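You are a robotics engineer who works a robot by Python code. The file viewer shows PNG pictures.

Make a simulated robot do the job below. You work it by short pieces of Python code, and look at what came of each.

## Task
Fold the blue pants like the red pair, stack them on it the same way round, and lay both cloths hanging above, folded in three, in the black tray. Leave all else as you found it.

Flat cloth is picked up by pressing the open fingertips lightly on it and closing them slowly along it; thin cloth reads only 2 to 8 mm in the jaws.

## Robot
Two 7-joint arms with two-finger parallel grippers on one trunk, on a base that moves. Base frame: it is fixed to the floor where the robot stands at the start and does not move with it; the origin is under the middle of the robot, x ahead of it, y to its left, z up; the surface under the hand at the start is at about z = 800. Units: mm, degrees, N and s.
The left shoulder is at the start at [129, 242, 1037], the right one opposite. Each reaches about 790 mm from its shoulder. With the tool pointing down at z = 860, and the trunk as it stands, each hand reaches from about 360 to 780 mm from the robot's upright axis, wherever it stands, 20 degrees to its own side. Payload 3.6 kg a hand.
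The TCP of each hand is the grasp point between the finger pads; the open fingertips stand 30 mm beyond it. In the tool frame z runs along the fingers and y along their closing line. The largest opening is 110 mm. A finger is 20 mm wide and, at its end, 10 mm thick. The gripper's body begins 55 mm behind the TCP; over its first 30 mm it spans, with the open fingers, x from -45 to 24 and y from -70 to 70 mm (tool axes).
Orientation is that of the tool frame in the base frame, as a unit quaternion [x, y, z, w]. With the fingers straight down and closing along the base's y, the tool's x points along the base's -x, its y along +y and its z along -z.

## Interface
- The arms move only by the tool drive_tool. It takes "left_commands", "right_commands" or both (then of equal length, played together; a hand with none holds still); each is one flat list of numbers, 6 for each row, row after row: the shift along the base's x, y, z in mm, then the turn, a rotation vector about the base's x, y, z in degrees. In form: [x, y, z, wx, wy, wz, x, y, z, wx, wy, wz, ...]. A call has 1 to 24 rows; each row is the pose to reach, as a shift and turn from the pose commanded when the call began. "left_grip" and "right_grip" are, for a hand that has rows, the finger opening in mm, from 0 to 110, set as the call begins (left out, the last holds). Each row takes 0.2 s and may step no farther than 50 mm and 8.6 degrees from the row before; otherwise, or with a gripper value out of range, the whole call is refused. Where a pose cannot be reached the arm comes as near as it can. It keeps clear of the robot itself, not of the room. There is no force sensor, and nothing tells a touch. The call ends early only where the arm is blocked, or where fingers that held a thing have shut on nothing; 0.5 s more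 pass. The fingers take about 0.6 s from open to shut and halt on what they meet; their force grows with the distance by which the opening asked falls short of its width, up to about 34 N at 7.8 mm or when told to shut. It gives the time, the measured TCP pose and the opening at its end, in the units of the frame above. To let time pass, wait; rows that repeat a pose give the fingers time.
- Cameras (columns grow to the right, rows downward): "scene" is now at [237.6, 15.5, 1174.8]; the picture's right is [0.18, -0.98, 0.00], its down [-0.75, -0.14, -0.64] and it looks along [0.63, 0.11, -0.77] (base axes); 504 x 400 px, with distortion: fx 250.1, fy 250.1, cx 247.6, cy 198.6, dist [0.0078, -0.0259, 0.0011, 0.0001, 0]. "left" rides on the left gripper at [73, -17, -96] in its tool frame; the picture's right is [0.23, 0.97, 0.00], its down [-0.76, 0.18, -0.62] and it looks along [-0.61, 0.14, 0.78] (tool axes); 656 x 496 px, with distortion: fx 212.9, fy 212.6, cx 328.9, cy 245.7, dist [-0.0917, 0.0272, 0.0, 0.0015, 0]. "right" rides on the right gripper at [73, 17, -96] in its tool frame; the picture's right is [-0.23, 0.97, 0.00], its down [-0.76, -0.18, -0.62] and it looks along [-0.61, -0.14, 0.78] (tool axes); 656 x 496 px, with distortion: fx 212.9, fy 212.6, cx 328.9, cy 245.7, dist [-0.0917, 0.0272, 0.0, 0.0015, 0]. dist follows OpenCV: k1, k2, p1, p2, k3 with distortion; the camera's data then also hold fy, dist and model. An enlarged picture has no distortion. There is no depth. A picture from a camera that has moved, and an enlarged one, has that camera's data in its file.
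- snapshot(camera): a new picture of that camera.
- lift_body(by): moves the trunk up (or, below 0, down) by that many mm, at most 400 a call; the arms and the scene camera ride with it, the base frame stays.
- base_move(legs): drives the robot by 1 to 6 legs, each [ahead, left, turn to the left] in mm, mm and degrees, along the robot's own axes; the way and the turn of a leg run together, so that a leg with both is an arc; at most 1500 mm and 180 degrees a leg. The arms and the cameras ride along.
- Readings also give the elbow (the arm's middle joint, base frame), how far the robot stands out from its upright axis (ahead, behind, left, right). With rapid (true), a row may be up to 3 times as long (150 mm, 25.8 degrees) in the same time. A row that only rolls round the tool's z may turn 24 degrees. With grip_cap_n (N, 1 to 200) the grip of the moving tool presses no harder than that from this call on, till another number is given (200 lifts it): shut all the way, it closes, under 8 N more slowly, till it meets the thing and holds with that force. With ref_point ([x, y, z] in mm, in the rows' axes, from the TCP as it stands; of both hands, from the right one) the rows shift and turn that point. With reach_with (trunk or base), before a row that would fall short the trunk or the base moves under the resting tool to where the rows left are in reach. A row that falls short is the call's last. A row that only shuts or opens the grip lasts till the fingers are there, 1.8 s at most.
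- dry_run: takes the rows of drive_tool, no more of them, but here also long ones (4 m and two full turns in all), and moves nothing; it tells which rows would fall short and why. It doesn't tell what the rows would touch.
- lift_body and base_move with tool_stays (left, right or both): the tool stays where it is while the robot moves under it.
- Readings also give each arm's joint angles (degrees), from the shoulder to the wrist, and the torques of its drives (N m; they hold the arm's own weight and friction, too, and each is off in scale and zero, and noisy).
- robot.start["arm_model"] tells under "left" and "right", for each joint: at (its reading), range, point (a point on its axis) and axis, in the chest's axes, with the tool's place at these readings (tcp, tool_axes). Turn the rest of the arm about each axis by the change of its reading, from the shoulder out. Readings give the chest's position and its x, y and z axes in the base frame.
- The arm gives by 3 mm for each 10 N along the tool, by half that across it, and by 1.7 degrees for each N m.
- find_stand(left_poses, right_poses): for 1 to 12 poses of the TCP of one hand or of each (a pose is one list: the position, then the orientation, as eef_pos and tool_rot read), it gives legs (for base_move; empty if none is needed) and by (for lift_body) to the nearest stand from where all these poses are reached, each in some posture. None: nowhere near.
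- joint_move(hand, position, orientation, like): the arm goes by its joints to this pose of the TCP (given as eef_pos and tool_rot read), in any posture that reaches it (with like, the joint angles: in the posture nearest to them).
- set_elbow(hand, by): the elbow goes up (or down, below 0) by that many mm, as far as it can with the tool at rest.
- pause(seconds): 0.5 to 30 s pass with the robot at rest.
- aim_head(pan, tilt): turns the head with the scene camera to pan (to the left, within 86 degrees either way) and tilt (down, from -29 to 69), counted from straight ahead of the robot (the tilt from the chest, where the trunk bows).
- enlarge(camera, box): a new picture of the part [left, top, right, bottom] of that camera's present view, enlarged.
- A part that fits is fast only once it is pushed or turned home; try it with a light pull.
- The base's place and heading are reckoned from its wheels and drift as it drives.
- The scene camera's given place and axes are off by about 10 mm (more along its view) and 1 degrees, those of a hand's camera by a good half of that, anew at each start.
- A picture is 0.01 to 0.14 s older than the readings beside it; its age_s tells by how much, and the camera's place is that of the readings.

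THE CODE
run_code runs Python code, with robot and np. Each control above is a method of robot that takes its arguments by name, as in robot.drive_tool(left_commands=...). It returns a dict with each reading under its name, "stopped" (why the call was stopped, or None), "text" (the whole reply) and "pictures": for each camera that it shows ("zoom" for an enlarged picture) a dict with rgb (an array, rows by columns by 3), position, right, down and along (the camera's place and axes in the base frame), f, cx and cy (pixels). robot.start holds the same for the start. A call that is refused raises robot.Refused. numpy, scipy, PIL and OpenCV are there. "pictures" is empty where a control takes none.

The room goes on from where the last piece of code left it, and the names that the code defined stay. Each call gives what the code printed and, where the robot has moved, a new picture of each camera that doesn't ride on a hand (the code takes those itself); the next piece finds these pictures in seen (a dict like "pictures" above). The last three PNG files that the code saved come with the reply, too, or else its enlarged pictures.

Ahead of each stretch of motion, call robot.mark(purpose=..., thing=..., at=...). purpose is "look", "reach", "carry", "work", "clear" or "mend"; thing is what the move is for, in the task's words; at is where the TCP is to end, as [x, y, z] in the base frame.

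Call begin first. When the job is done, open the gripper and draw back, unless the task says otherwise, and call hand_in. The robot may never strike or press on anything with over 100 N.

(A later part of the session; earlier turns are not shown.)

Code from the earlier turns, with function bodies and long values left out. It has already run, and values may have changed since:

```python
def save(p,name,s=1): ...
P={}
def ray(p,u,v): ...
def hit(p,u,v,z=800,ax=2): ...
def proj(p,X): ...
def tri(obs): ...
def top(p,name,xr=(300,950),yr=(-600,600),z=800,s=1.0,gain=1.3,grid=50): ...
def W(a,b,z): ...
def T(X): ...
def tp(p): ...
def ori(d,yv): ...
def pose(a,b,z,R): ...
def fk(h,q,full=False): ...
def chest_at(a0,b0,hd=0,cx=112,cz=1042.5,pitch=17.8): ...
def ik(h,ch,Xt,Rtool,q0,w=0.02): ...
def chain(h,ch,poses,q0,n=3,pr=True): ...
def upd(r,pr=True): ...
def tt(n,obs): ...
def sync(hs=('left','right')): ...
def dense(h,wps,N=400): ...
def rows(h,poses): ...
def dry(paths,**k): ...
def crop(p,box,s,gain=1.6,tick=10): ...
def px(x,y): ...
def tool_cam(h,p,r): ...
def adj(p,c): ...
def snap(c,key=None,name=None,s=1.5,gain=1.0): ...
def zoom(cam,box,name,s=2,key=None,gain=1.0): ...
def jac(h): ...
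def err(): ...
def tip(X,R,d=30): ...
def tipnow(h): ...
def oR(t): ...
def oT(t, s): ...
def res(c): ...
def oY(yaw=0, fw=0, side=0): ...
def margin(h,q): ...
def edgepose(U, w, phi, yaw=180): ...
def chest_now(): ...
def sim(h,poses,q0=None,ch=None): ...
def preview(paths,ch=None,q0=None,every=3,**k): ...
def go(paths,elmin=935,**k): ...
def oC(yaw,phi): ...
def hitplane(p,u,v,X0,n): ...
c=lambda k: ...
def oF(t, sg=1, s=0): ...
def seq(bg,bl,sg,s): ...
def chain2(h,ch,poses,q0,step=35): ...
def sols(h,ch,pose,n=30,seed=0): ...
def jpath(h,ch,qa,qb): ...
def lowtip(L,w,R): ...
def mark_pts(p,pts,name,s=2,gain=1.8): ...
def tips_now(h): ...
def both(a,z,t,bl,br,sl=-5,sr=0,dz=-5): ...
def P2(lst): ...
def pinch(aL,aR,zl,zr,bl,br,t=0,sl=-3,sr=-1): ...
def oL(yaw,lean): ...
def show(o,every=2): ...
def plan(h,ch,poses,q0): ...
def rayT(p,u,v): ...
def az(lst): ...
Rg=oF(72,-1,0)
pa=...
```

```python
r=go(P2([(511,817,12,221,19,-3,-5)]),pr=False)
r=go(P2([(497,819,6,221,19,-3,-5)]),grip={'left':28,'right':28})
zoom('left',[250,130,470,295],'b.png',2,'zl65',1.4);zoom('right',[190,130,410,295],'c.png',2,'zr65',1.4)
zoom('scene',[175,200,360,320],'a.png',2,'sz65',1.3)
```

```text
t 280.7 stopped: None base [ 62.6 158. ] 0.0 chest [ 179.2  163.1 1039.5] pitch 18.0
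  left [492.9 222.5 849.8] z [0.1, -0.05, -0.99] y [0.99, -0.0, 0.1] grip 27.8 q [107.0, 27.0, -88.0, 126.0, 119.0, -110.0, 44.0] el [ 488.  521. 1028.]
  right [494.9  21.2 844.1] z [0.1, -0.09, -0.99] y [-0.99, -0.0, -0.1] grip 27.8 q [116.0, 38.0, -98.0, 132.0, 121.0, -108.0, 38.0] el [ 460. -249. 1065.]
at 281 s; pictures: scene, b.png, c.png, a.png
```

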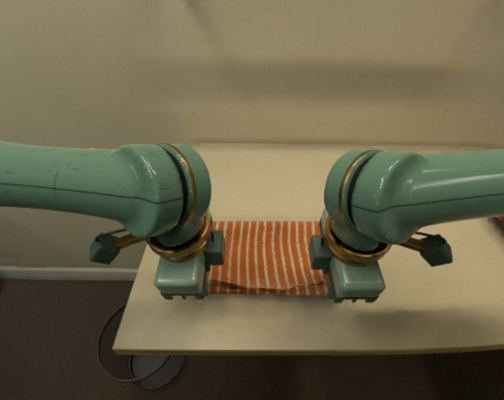

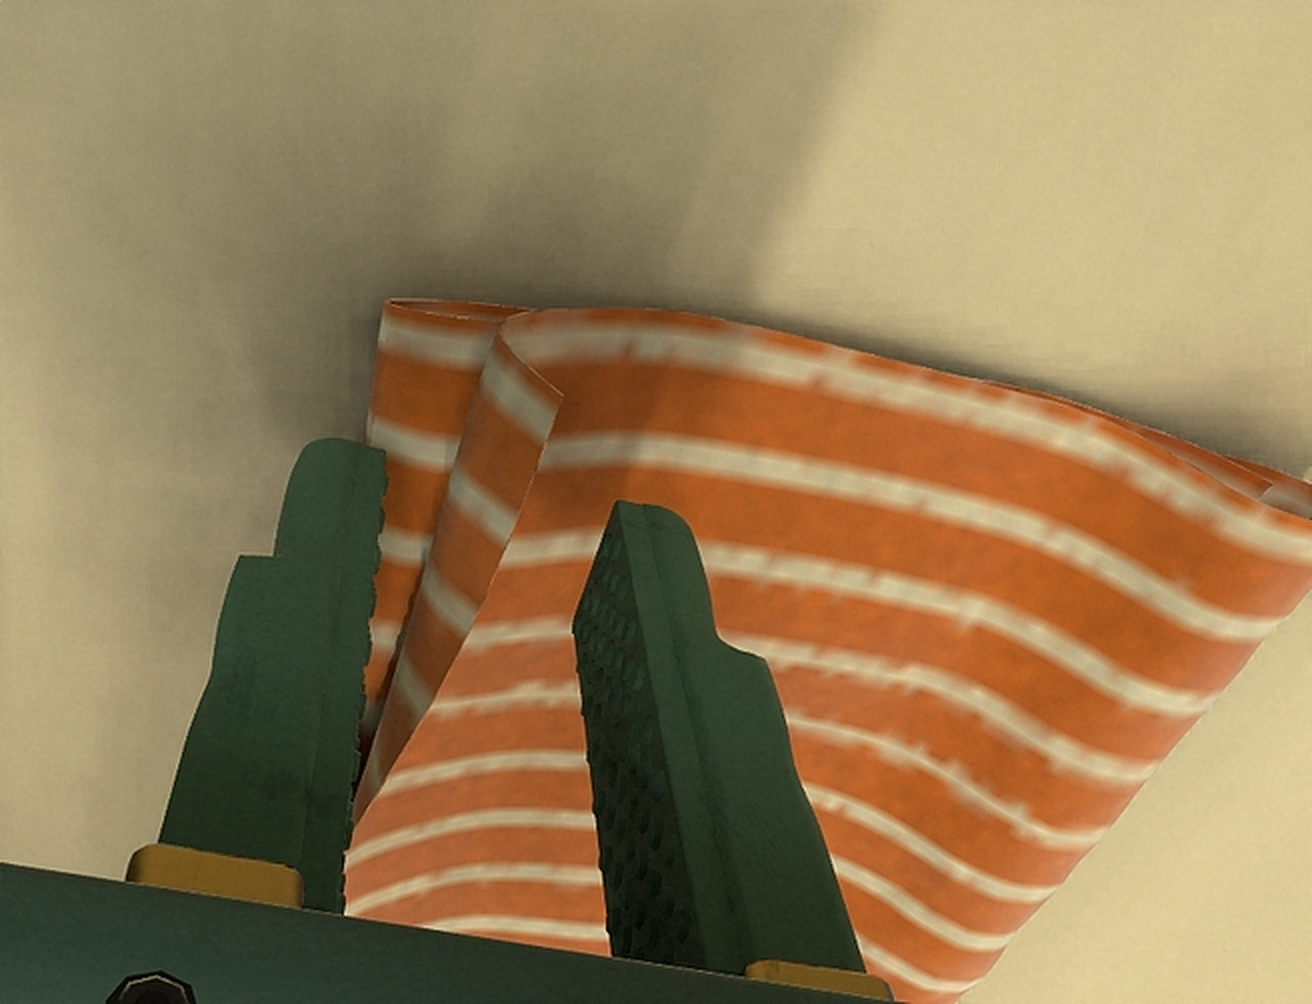

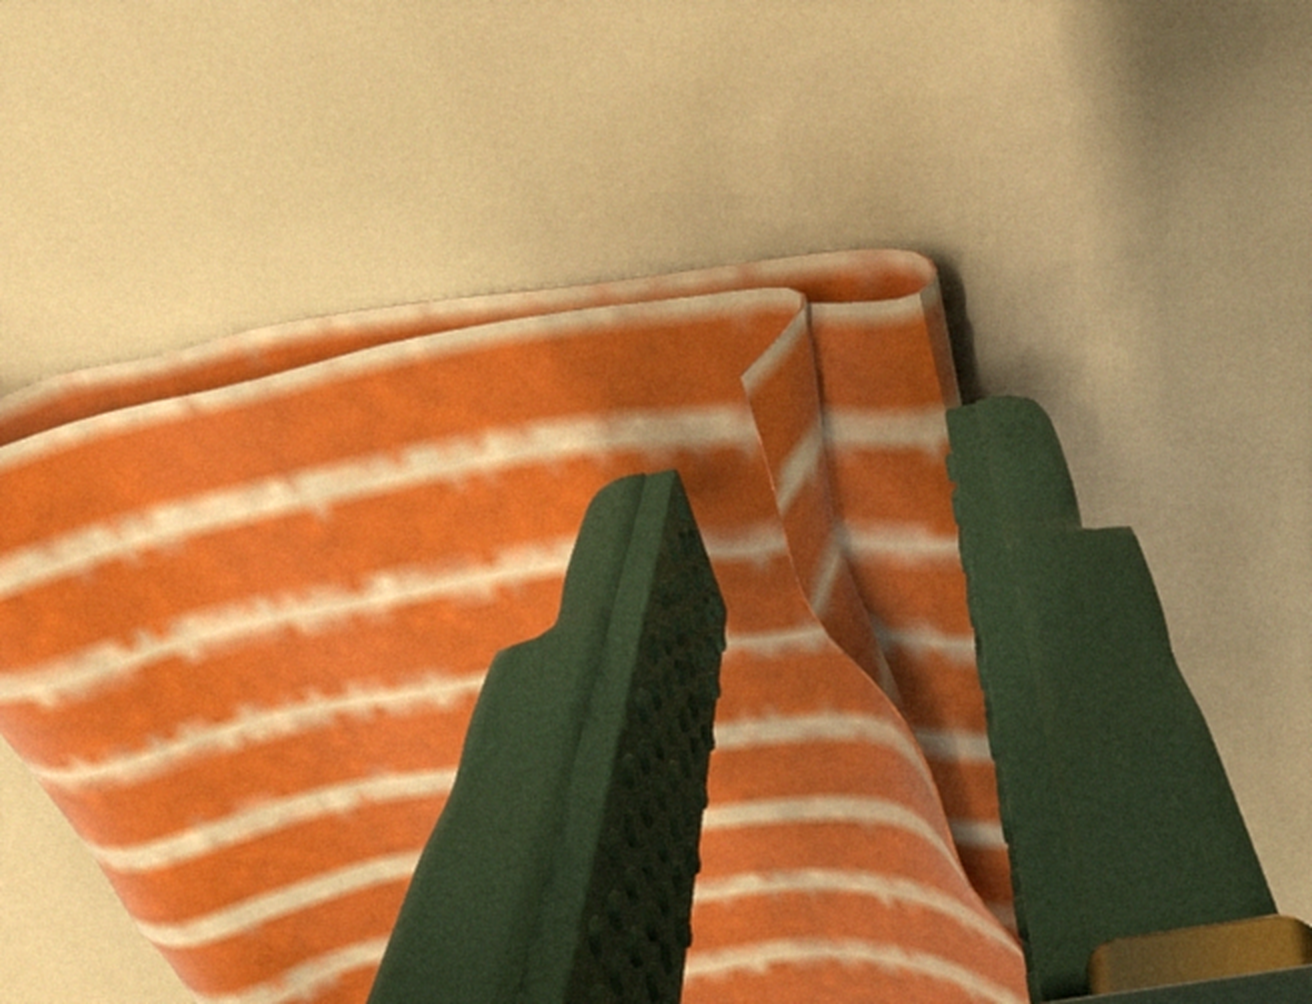

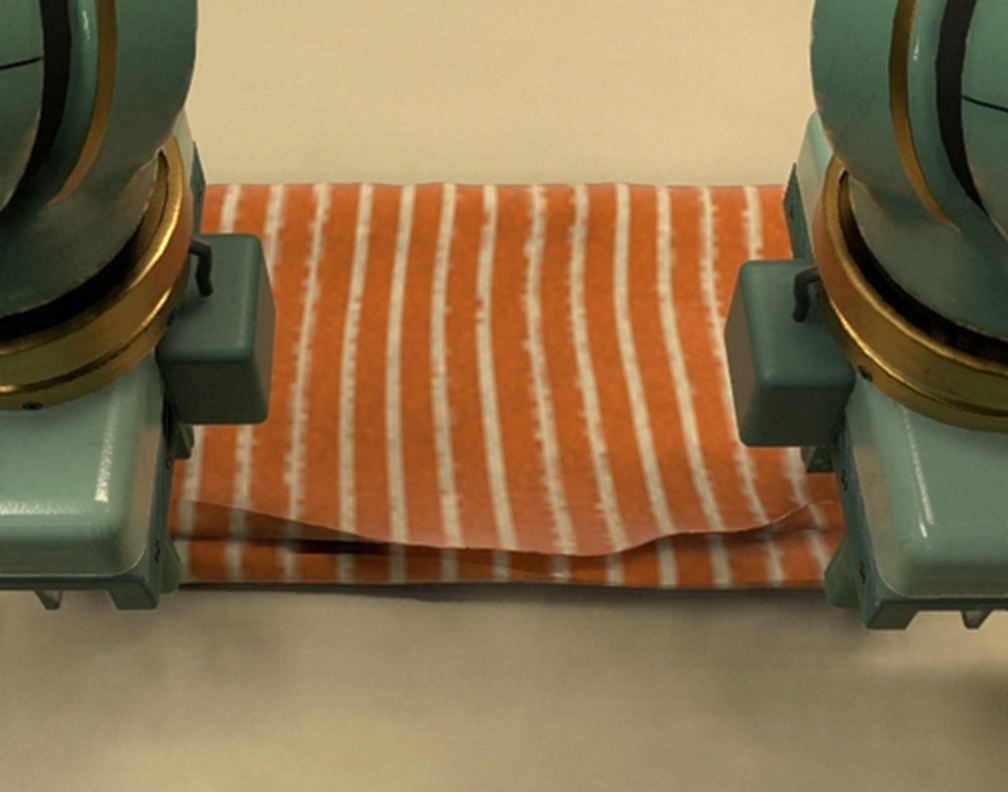

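```python
robot.mark(purpose='clear',thing='orange striped cloth: let go of the hem',at=list(W(497,221,870)))
r=go(P2([(497,840,6,221,19,-3,-5)]),n=1,pr=False)
robot.mark(purpose='reach',thing='folded orange cloth, its middle',at=list(W(558,120,826)))
Lp=[tip([525,275,885],oF(14,1,-2)),tip([575,385,920],oF(20,1,-5)),tip([605,470,938],oF(25,1,-5))]
Rp=[tip([515,35,865],oY(66,4,-3)),tip([542,75,868],oY(30,0,-2)),tip([558,118,845],oY(0,0,0))]
dry({'left':Lp,'right':Rp})
r=go({'left':Lp,'right':Rp},grip={'left':70,'right':110})
snap('right','r66');snap('scene','s66')
top(tp(P['s66']),'a.png',xr=(380,700),yr=(-60,320),z=802,s=2.5,grid=20,gain=1.6);
top(tp(P['r66']),'b.png',xr=(380,700),yr=(-60,320),z=800,s=2.5,grid=20,gain=1.6);
```

```text
14 rows: every row is in reach
t 284.7 stopped: None base [ 62.6 158. ] 0.0 chest [ 179.   163.2 1040.5] pitch 18.0
  left [591.8 472.4 965.9] z [0.42, -0.09, -0.9] y [0.91, -0.01, 0.42] grip 69.5 q [106.0, 70.0, -66.0, 122.0, 119.0, -108.0, -6.0] el [ 327.  690. 1041.]
  right [557.4 118.5 875.3] z [0.0, 0.0, -1.0] y [-0.0, 1.0, 0.0] grip 110.0 q [129.0, 19.0, -108.0, 105.0, 133.0, -89.0, 107.0] el [ 485. -154. 1134.]
at 285 s; pictures: scene, a.png, b.png
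```

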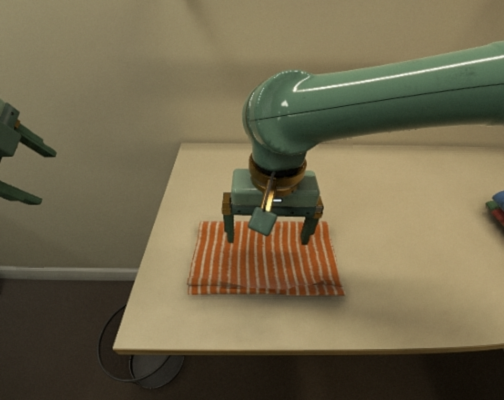

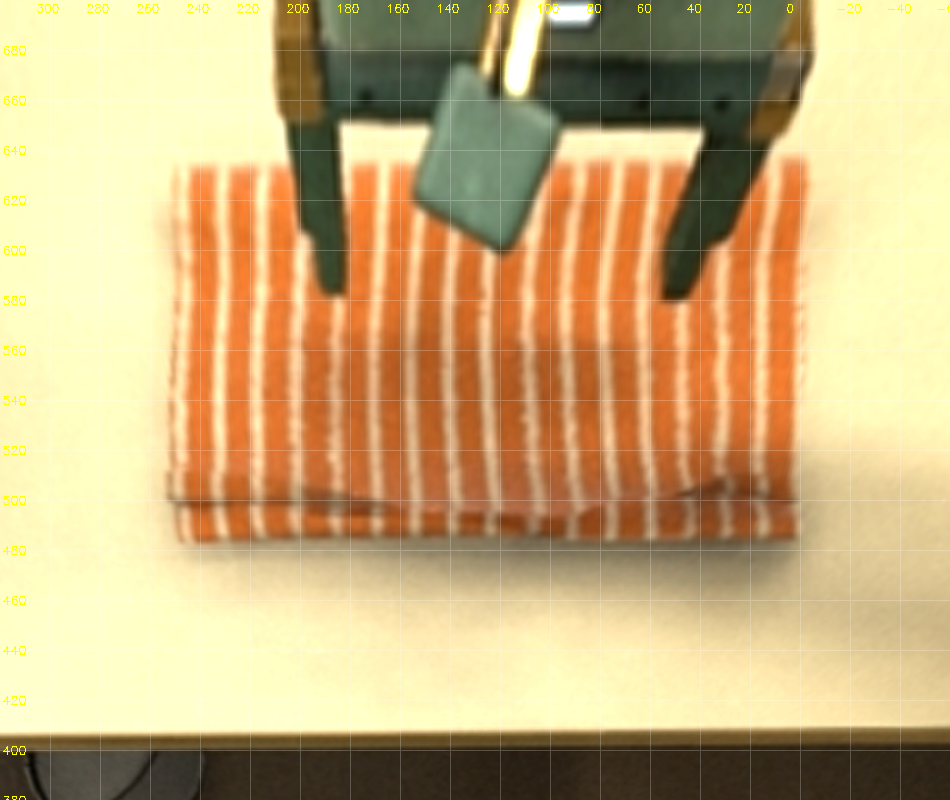

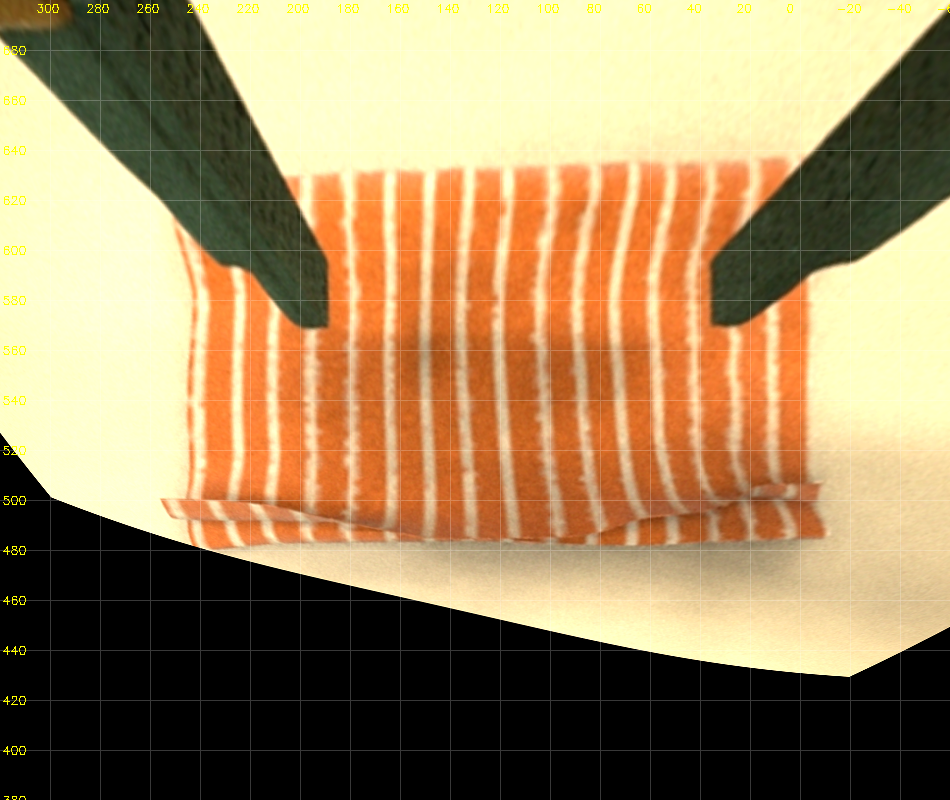

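```python
robot.mark(purpose='work',thing='folded orange cloth: turn and slide its end over the table edge for a flat grip',at=list(W(498,121,825)))
tw=[tip([556-58*f,121,795],oY(90*f,0,0)) for f in np.linspace(0,1,7)]
dry({'right':tw})
r=go({'right':[tip([556,121,812],oY(0,0,0))]+tw[:1]},step=18)
err()
r=go({'right':tw[1:3]},ang=7.5)
err()
zoom('scene',[160,170,380,360],'a.png',2,'sz67',1.3)
snap('right','r67','b.png',1.5,1.3)
```

```text
15 rows: every row is in reach
t 285.8 stopped: None base [ 62.6 158. ] 0.0 chest [ 177.9  163.3 1040.9] pitch 17.9
  left [591.2 472.2 966.7] z [0.42, -0.08, -0.9] y [0.91, -0.0, 0.42] grip 69.5 q [106.0, 70.0, -66.0, 122.0, 119.0, -108.0, -6.0] el [ 327.  690. 1042.]
  right [554.6 121.1 827.6] z [0.0, -0.01, -1.0] y [-0.0, 1.0, -0.01] grip 110.0 q [123.0, 18.0, -111.0, 106.0, 125.0, -85.0, 108.0] el [ 495. -147. 1106.]
left meas-cmd [-1.2 -0.4  1.6] tq [9.07, -0.58, 6.15, -1.55, -0.33, 0.14, -0.03] Jz [0.39, 0.0, 0.35, -0.04, -0.05, 0.02, -0.0]
right meas-cmd [-1.4  0.1  2.6] tq [12.0, -1.19, 5.18, -1.67, -0.07, 0.23, -0.02] Jz [0.36, 0.05, 0.29, -0.06, -0.0, -0.0, 0.0]
t 287.1 stopped: None base [ 62.6 158. ] 0.0 chest [ 178.6  163.5 1040.5] pitch 17.9
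  left [591.5 472.6 965.9] z [0.42, -0.09, -0.9] y [0.91, -0.0, 0.42] grip 69.5 q [106.0, 70.0, -66.0, 122.0, 119.0, -108.0, -6.0] el [ 327.  690. 1041.]
  right [536.  121.7 827.8] z [0.01, -0.0, -1.0] y [-0.5, 0.87, -0.01] grip 110.0 q [120.0, 20.0, -106.0, 110.0, 123.0, -89.0, 85.0] el [ 496. -156. 1090.]
left meas-cmd [-0.9 -0.   0.8] tq [9.69, -0.29, 6.36, -1.67, -0.23, 0.06, -0.02] Jz [0.39, 0.0, 0.35, -0.04, -0.05, 0.02, -0.0]
right meas-cmd [-0.7  0.7  2.8] tq [10.78, -0.96, 6.27, -0.84, -0.09, -0.05, -0.23] Jz [0.34, 0.04, 0.3, -0.04, -0.0, -0.0, 0.0]
at 287 s; pictures: scene, a.png, b.png
```

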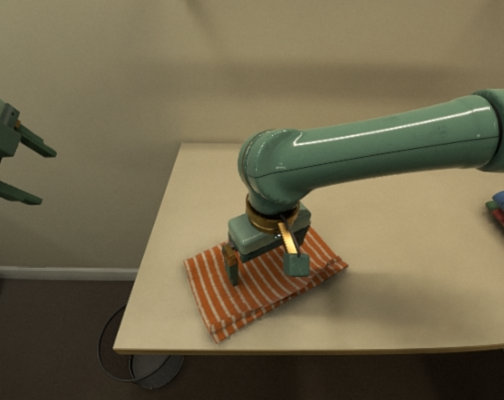

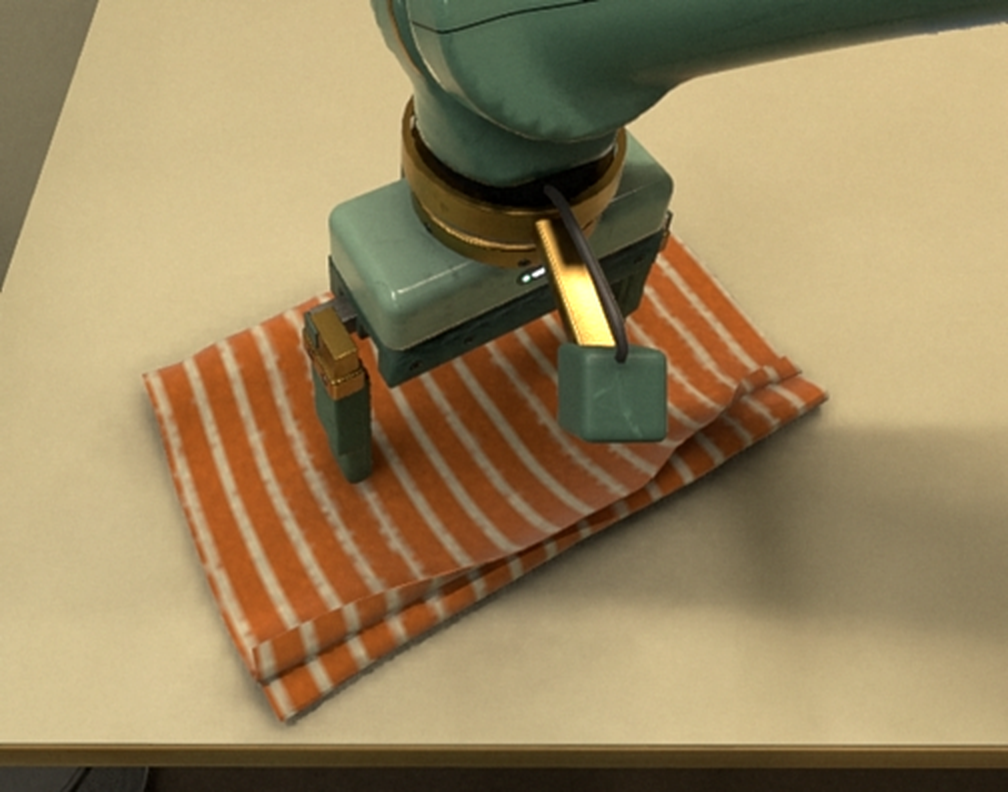

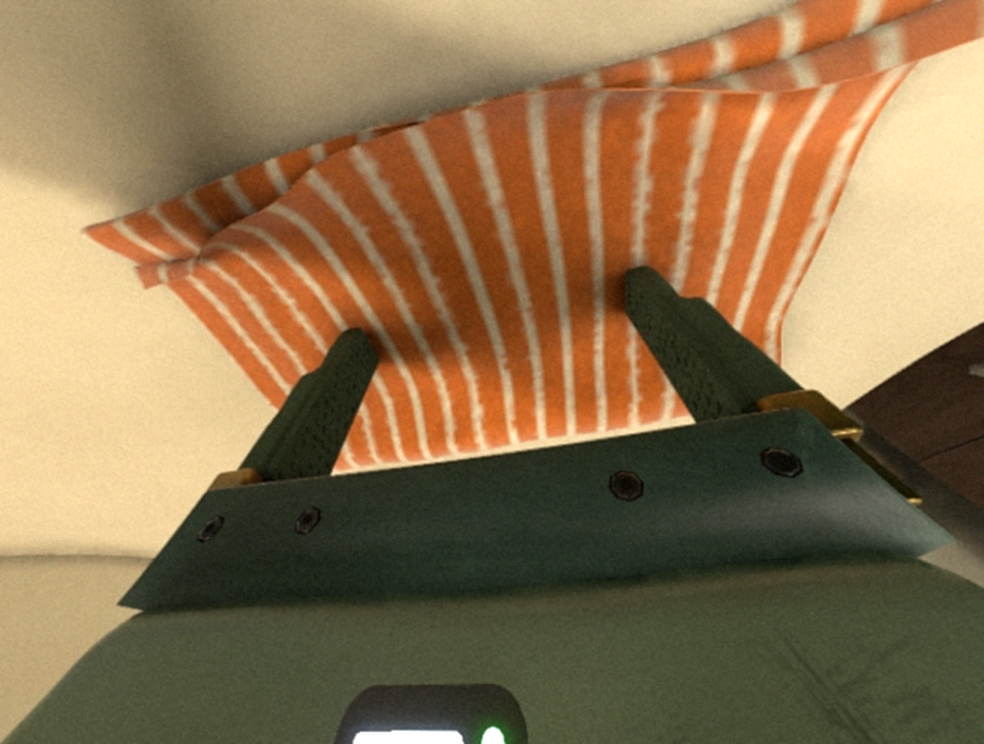

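```python
r=go({'right':tw[3:]},ang=7.5)
err()
zoom('scene',[160,170,380,395],'a.png',2,'sz68',1.3)
top(tp(P['sz68']),'b.png',xr=(340,660),yr=(0,260),z=801,s=3,grid=20,gain=1.3);
```

```text
t 289.4 stopped: None base [ 62.6 158. ] 0.0 chest [ 178.5  163.4 1040.5] pitch 17.9
  left [591.4 472.5 966.1] z [0.42, -0.09, -0.9] y [0.91, -0.0, 0.42] grip 69.5 q [106.0, 70.0, -66.0, 122.0, 119.0, -108.0, -6.0] el [ 327.  690. 1041.]
  right [497.6 121.3 828.4] z [-0.0, 0.0, -1.0] y [-1.0, 0.0, 0.0] grip 110.0 q [113.0, 22.0, -98.0, 118.0, 121.0, -98.0, 36.0] el [ 498. -167. 1057.]
left meas-cmd [-1.  -0.1  1. ] tq [9.39, -0.46, 6.37, -1.55, -0.27, 0.06, 0.01] Jz [0.4, 0.0, 0.35, -0.04, -0.05, 0.02, -0.0]
right meas-cmd [-0.4  0.3  3.4] tq [10.19, -1.74, 4.3, -0.01, 0.28, -0.22, -0.24] Jz [0.3, 0.02, 0.3, -0.01, 0.0, 0.0, 0.0]
at 289 s; pictures: scene, a.png, b.png
```

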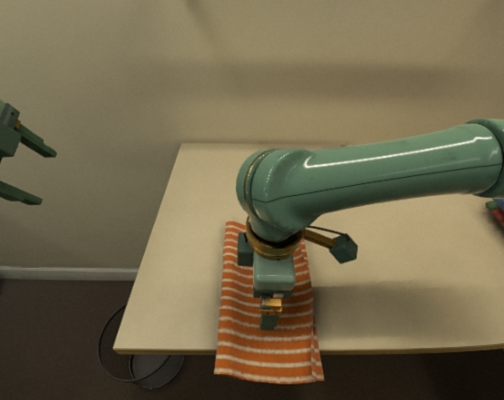

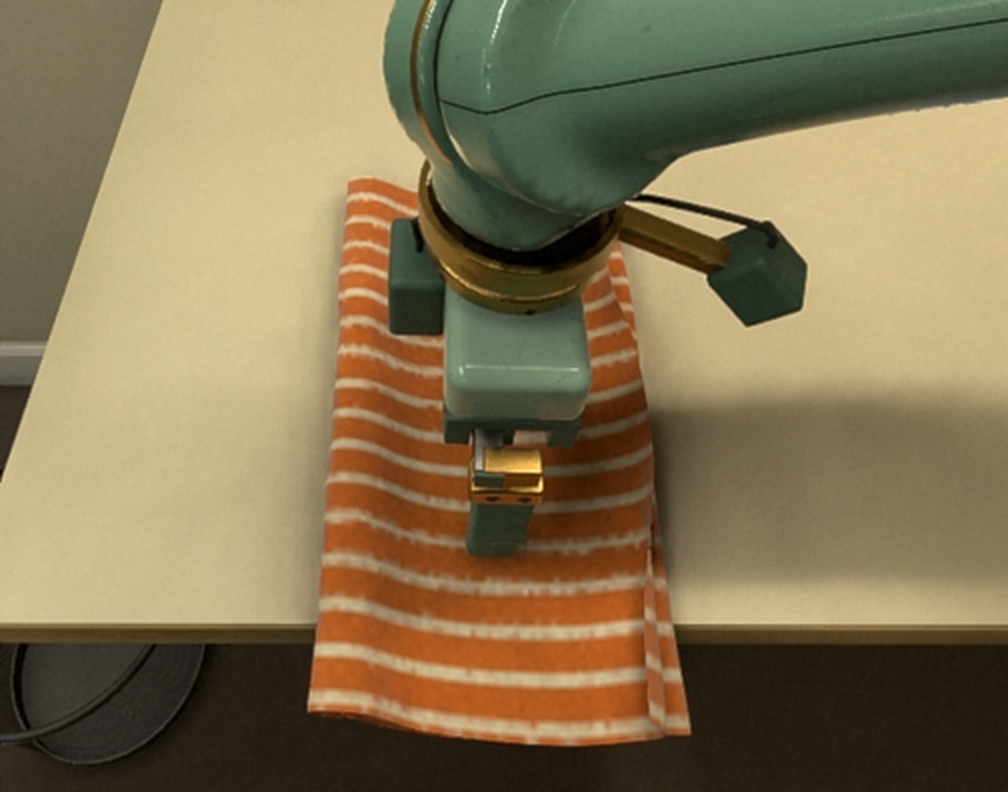

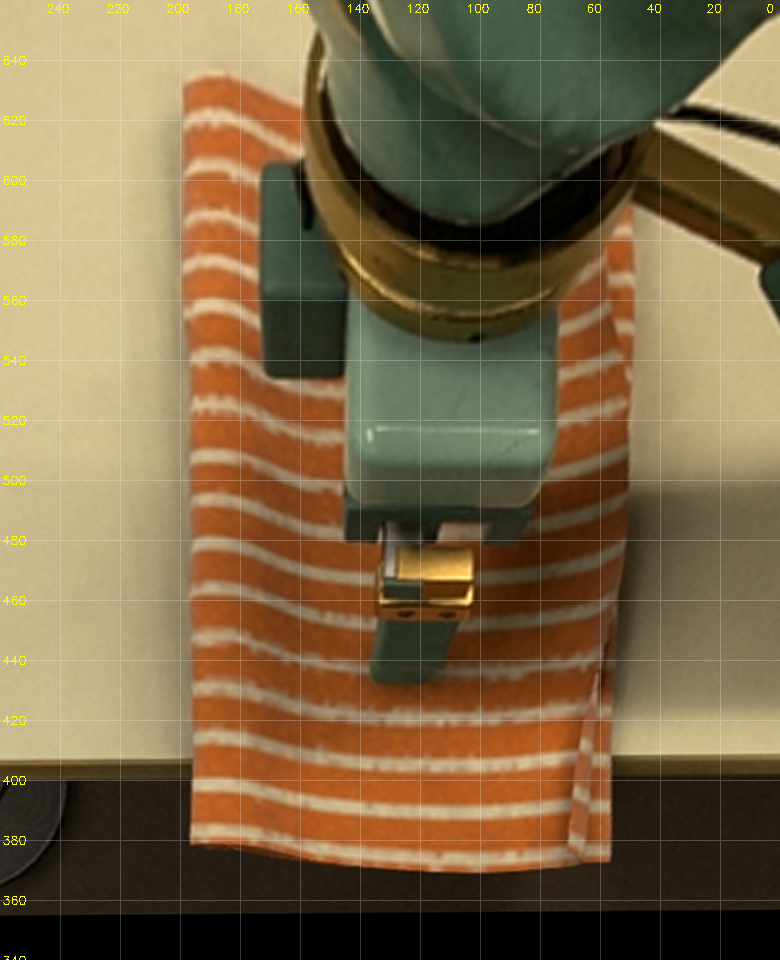

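```python
r=go({'right':[tip([498,121,820],oF(0,-1,0)),tip([498,121,850],oF(3,-1,0))]},step=30,pr=False)
robot.mark(purpose='reach',thing='folded orange cloth, the end over the table edge',at=list(W(375,123,810)))
r=robot.base_move(legs=[[-220,0,0]]); upd(r); sync()
print(r['stopped'],tipnow('right'))
pth={'right':[tip([315,122,836],oF(35,-1,0)),tip([345,123,808],oF(67,-1,0))]}
dry(pth)
r=go(pth,grip={'right':50})
zoom('right',[230,80,400,280],'b.png',2,'rz',1.6)
zoom('scene',[200,150,320,270],'a.png',2,'sz',1.6)
```

```text
t 292.4 stopped: None base [-151.   163.8] 0.1 chest [ -41.2  161.6 1040.6] pitch 17.9
  left [371.5 471.2 966.1] z [0.42, -0.09, -0.9] y [0.91, -0.0, 0.42] grip 69.5 q [106.0, 70.0, -66.0, 122.0, 119.0, -108.0, -6.0] el [ 107.  689. 1041.]
  right [275.6 119.8 880.6] z [0.05, 0.0, -1.0] y [-1.0, 0.0, -0.05] grip 110.0 q [121.0, 22.0, -96.0, 120.0, 128.0, -100.0, 38.0] el [ 272. -169. 1099.]
None [277.  119.9 850.6]
10 rows: every row is in reach
t 294.8 stopped: None base [-151.   163.8] 0.1 chest [ -41.   161.6 1040.9] pitch 17.9
  left [371.9 471.1 965.8] z [0.42, -0.08, -0.9] y [0.91, -0.0, 0.42] grip 69.5 q [106.0, 70.0, -66.0, 122.0, 119.0, -108.0, -6.0] el [ 106.  688. 1042.]
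  right [318.5 123.1 819.6] z [0.92, -0.0, -0.39] y [-0.39, -0.0, -0.92] grip 50.0 q [121.0, -3.0, -132.0, 132.0, 80.0, -135.0, 108.0] el [ 285.  -42. 1084.]
at 295 s; pictures: scene, b.png, a.png
```

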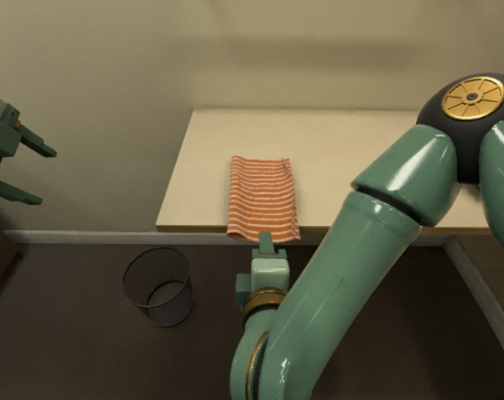

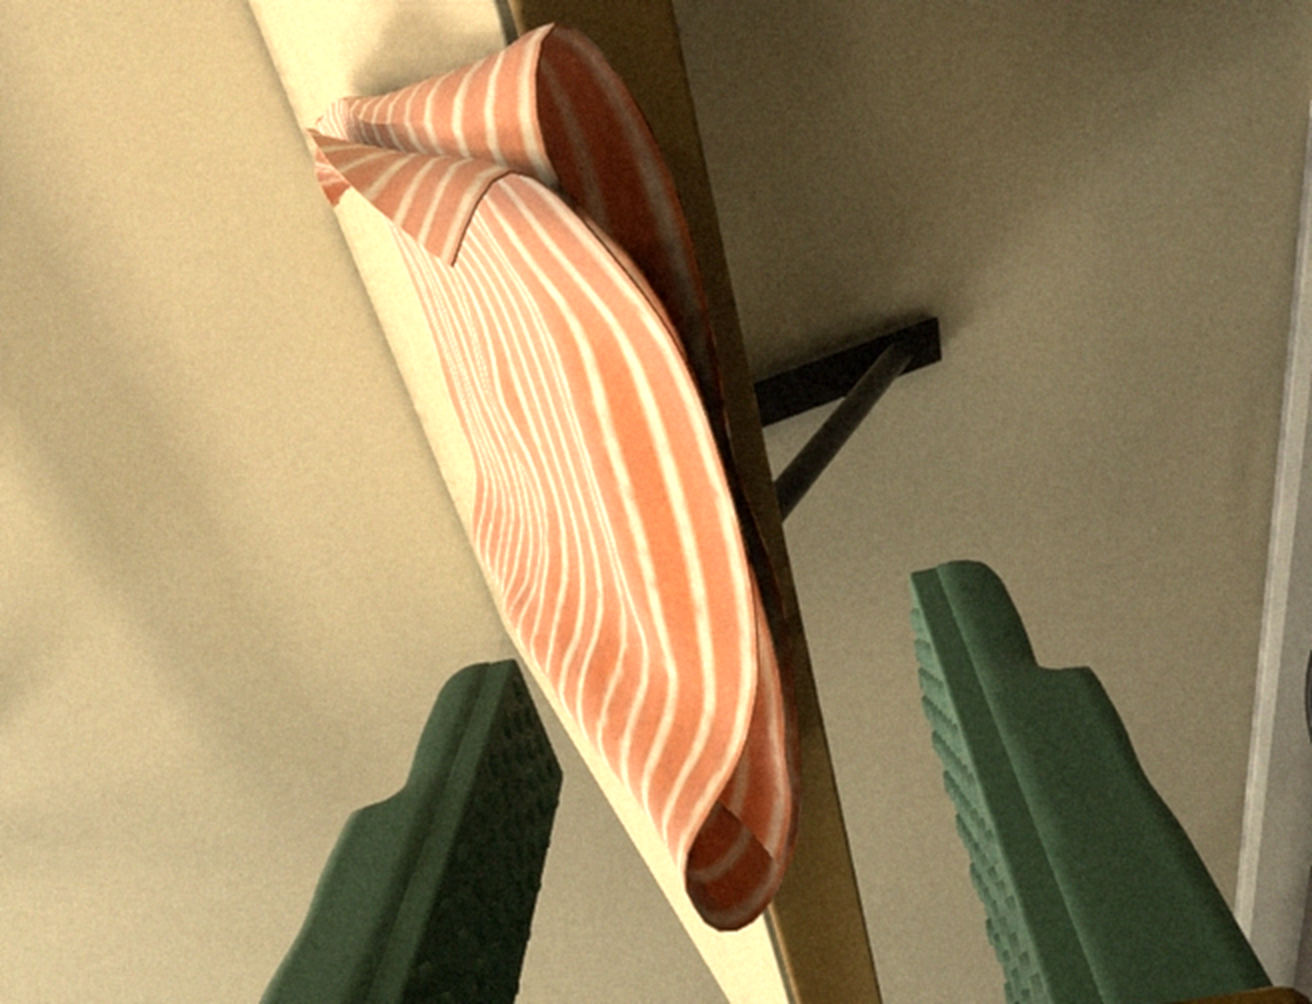

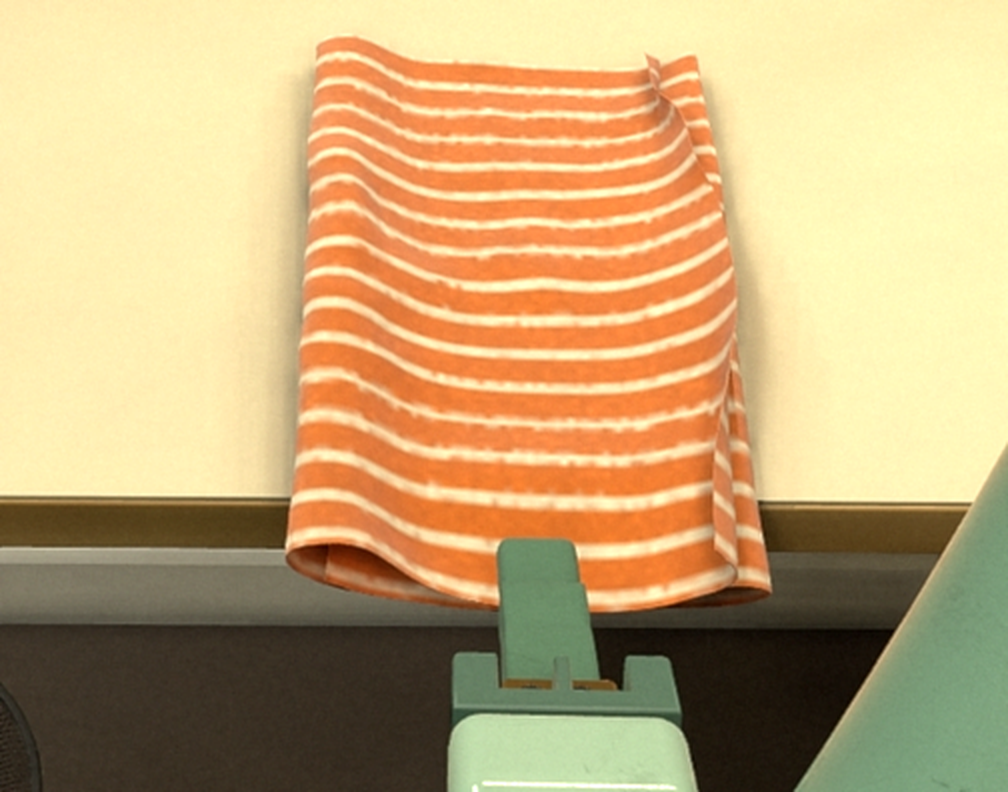

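```python
print('top edge',az([(P['sz'],50/2,499/2),(P['rz'],505/2,5/2)]),az([(P['sz'],900/2,503/2),(P['rz'],778/2,950/2)]))
print('low edge',az([(P['sz'],50/2,546/2),(P['rz'],672/2,2/2)]),az([(P['sz'],900/2,552/2),(P['rz'],877/2,998/2)]))
tt('near fold corner',[(P['sz'],771/2,592/2),(P['rz'],555/2,22/2)])
tt('far fold corner',[(P['sz'],286/2,553/2),(P['rz'],722/2,930/2)])
print('edge mid',az([(P['sz'],600/2,612/2),(P['rz'],722/2,420/2)]))
```

```text
top edge [405.4 796.8] [410.9 792.9]
low edge [405.8 773.1] [410.5 769.1]
near fold corner [371.6  53.8 800.4] [0.2 0.2]
far fold corner [374.8 191.7 812.1] [0.3 0.3]
edge mid [370.2 791.7]
at 295 s; pictures: none, as the robot has not moved
```

```python
r=go({'right':[tip([365,123,800],oF(70,-1,0)),tip([402,123,796],Rg)]},step=20,pr=False)
r=go({'right':[tip([402.5,123,799.5],Rg)]},grip={'right':0},extra={'grip_cap_n':30},hold=3)
err()
zoom('right',[230,110,420,290],'b.png',2,'rz',1.6)
zoom('scene',[200,150,320,270],'a.png',2,'sz',1.4)
```

```text
t 297.3 stopped: None base [-151.   163.8] 0.1 chest [ -41.3  161.7 1041.4] pitch 17.9
  left [371.8 471.2 965.7] z [0.42, -0.09, -0.9] y [0.91, -0.0, 0.42] grip 69.5 q [106.0, 70.0, -66.0, 122.0, 119.0, -108.0, -6.0] el [ 107.  688. 1042.]
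  right [374.4 123.  808.6] z [0.95, 0.0, -0.31] y [-0.31, -0.0, -0.95] grip 3.0 q [115.0, 3.0, -132.0, 123.0, 62.0, -128.0, 94.0] el [ 290.  -75. 1055.]
left meas-cmd [ 0.3 -0.1 -0.4] tq [9.6, -0.17, 6.3, -1.55, -0.23, 0.05, -0.01] Jz [0.4, 0.0, 0.35, -0.04, -0.05, 0.02, -0.0]
right meas-cmd [ 0.4 -0.  -0.2] tq [11.67, -0.01, 5.13, 0.32, -0.6, -0.87, -0.05] Jz [0.4, 0.03, 0.22, -0.07, -0.12, -0.16, 0.0]
at 297 s; pictures: scene, b.png, a.png
```

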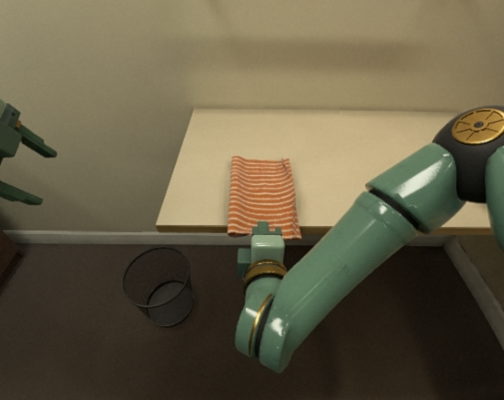

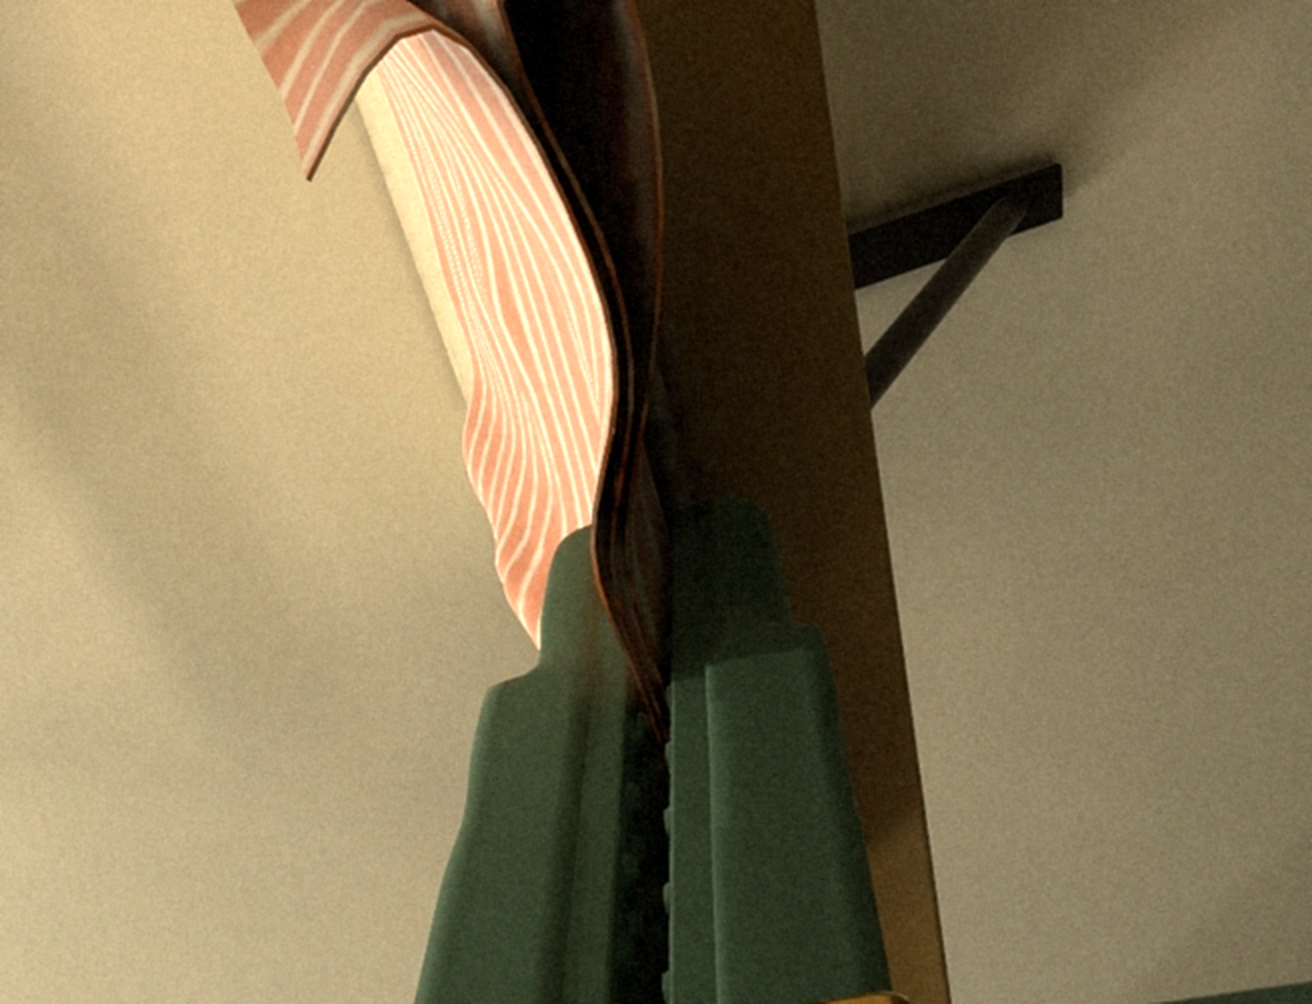

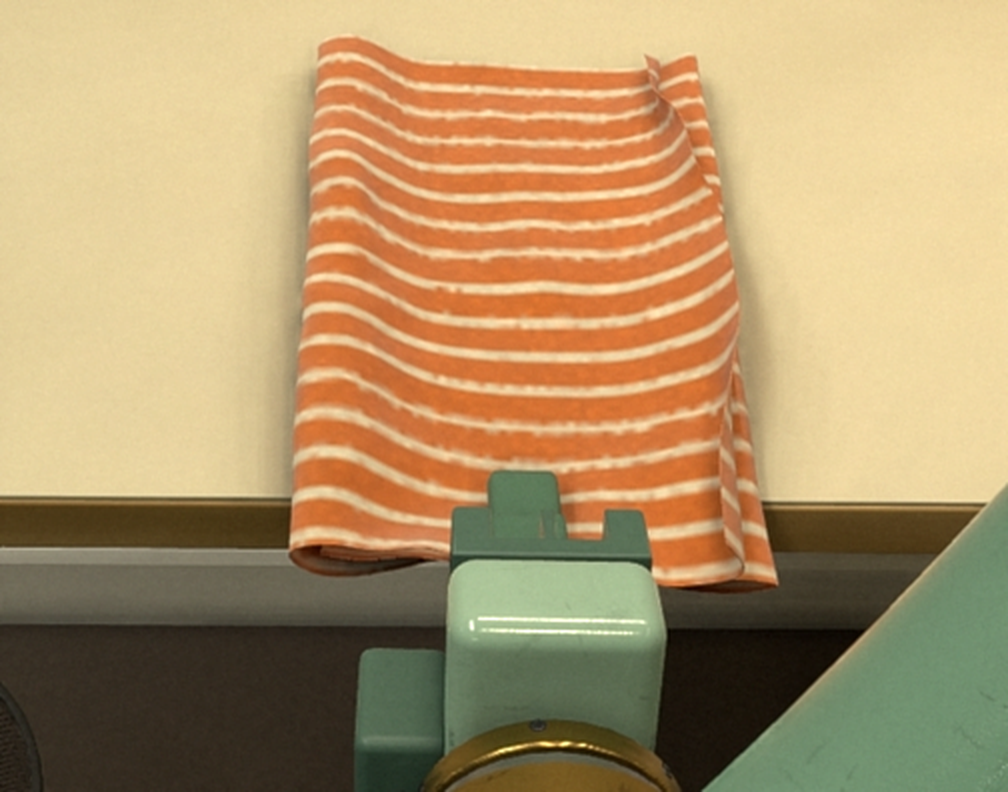

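```python
robot.mark(purpose='carry',thing='folded orange cloth to the black tray',at=list(W(700,-725,890)))
lift=[tip([408,123,850],oF(66,-1,0)),tip([425,113,940],oF(52,-1,0)),tip([423,74,1045],oF(45,-1,0)),tip([403,16,1115],oF(48,-1,0))]
dry({'right':lift})
r=go({'right':lift},step=30)
snap('right','r70','b.png',1.5,1.3);snap('scene','s70','a.png',2,1.3)
```

```text
11 rows: every row is in reach
t 300.6 stopped: None base [-151.   163.8] 0.1 chest [ -40.5  161.6 1040.4] pitch 18.0
  left [371.8 471.2 965.8] z [0.42, -0.09, -0.9] y [0.91, -0.0, 0.42] grip 69.5 q [106.0, 70.0, -66.0, 122.0, 119.0, -108.0, -6.0] el [ 107.  689. 1041.]
  right [ 380.9   15.9 1134.6] z [0.74, -0.0, -0.67] y [-0.67, 0.0, -0.74] grip 2.2 q [153.0, 40.0, -94.0, 118.0, 117.0, -104.0, 21.0] el [ 163. -259. 1214.]
at 302 s; pictures: scene, b.png, a.png
```

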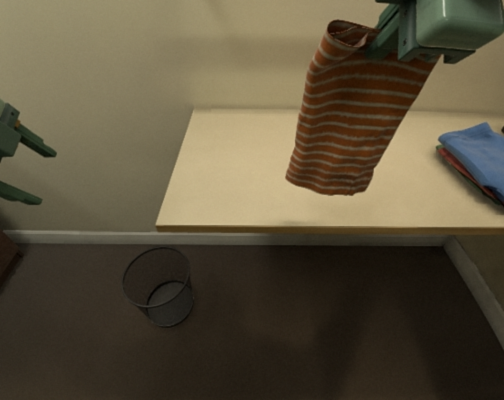

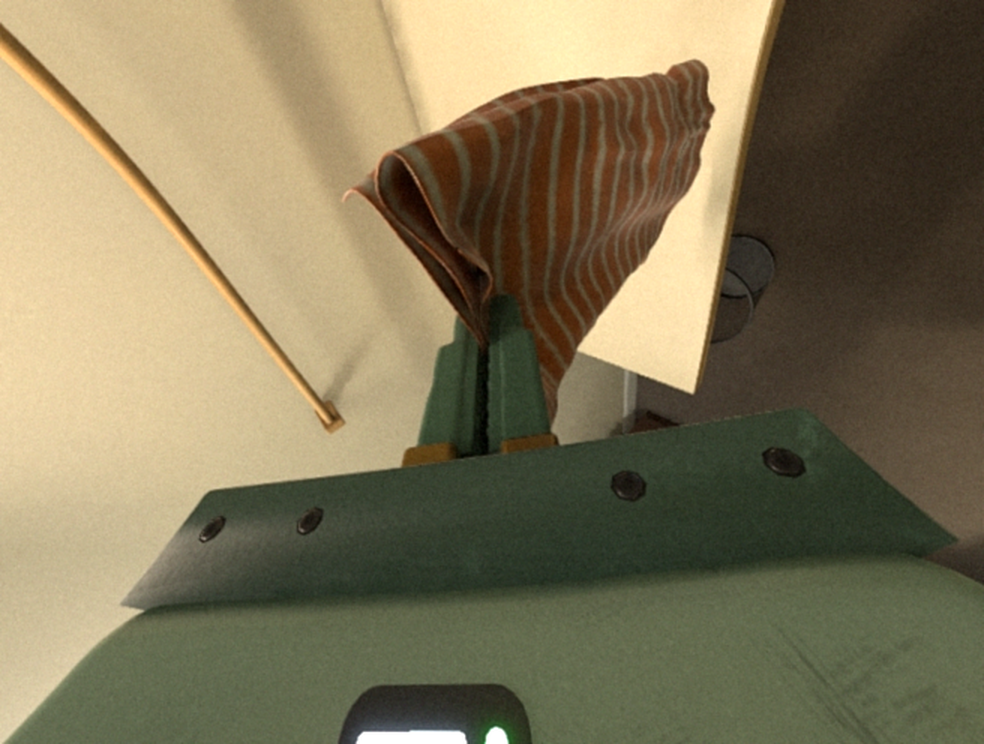

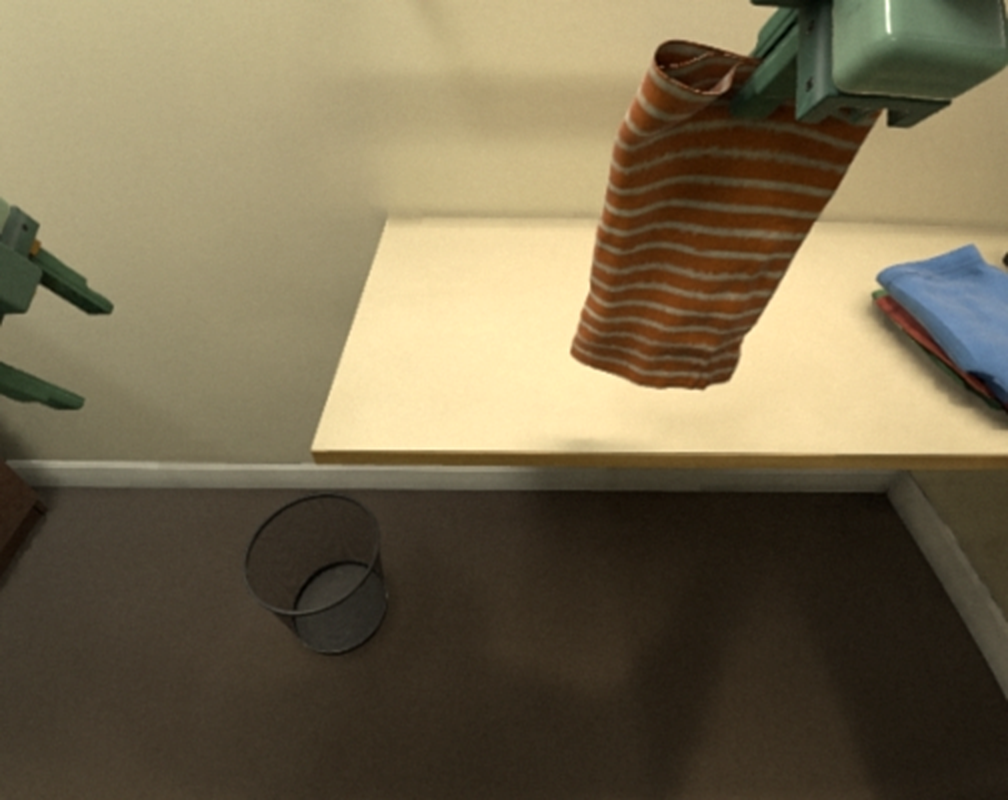

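```python
tt('lower right corner',[(P['s70'],732/2,378/2),(P['r70'],705/1.5,65/1.5)])
r=robot.base_move(legs=[[303,-278,0]]); upd(r); sync()
r=robot.aim_head(pan=-45,tilt=42); upd(r,False)
print(r['stopped'],tipnow('right'))
p=snap('scene','s71','a.png',2,1.5)
p=zoom('scene',[245,100,380,190],'b.png',2,'tz2',2.0)
top(tp(P['tz2']),'c.png',xr=(540,900),yr=(-1020,-600),z=830,s=2.2,gain=2.2,grid=25);
```

```text
lower right corner [412.6 -51.1 894.1] [0. 0.]
t 307.2 stopped: None base [ 154.2 -118.7] 0.1 chest [ 263.  -117.2 1040.3] pitch 18.0
  left [675.9 192.3 965.4] z [0.42, -0.09, -0.9] y [0.91, -0.0, 0.42] grip 69.5 q [106.0, 70.0, -66.0, 122.0, 119.0, -108.0, -6.0] el [ 411.  410. 1041.]
  right [ 685.2 -263.2 1134.7] z [0.74, -0.0, -0.67] y [-0.67, 0.0, -0.74] grip 2.2 q [152.0, 40.0, -94.0, 118.0, 117.0, -104.0, 21.0] el [ 466. -538. 1213.]
None [ 707.5 -263.3 1114.6]
at 309 s; pictures: scene, a.png, b.png, c.png
```

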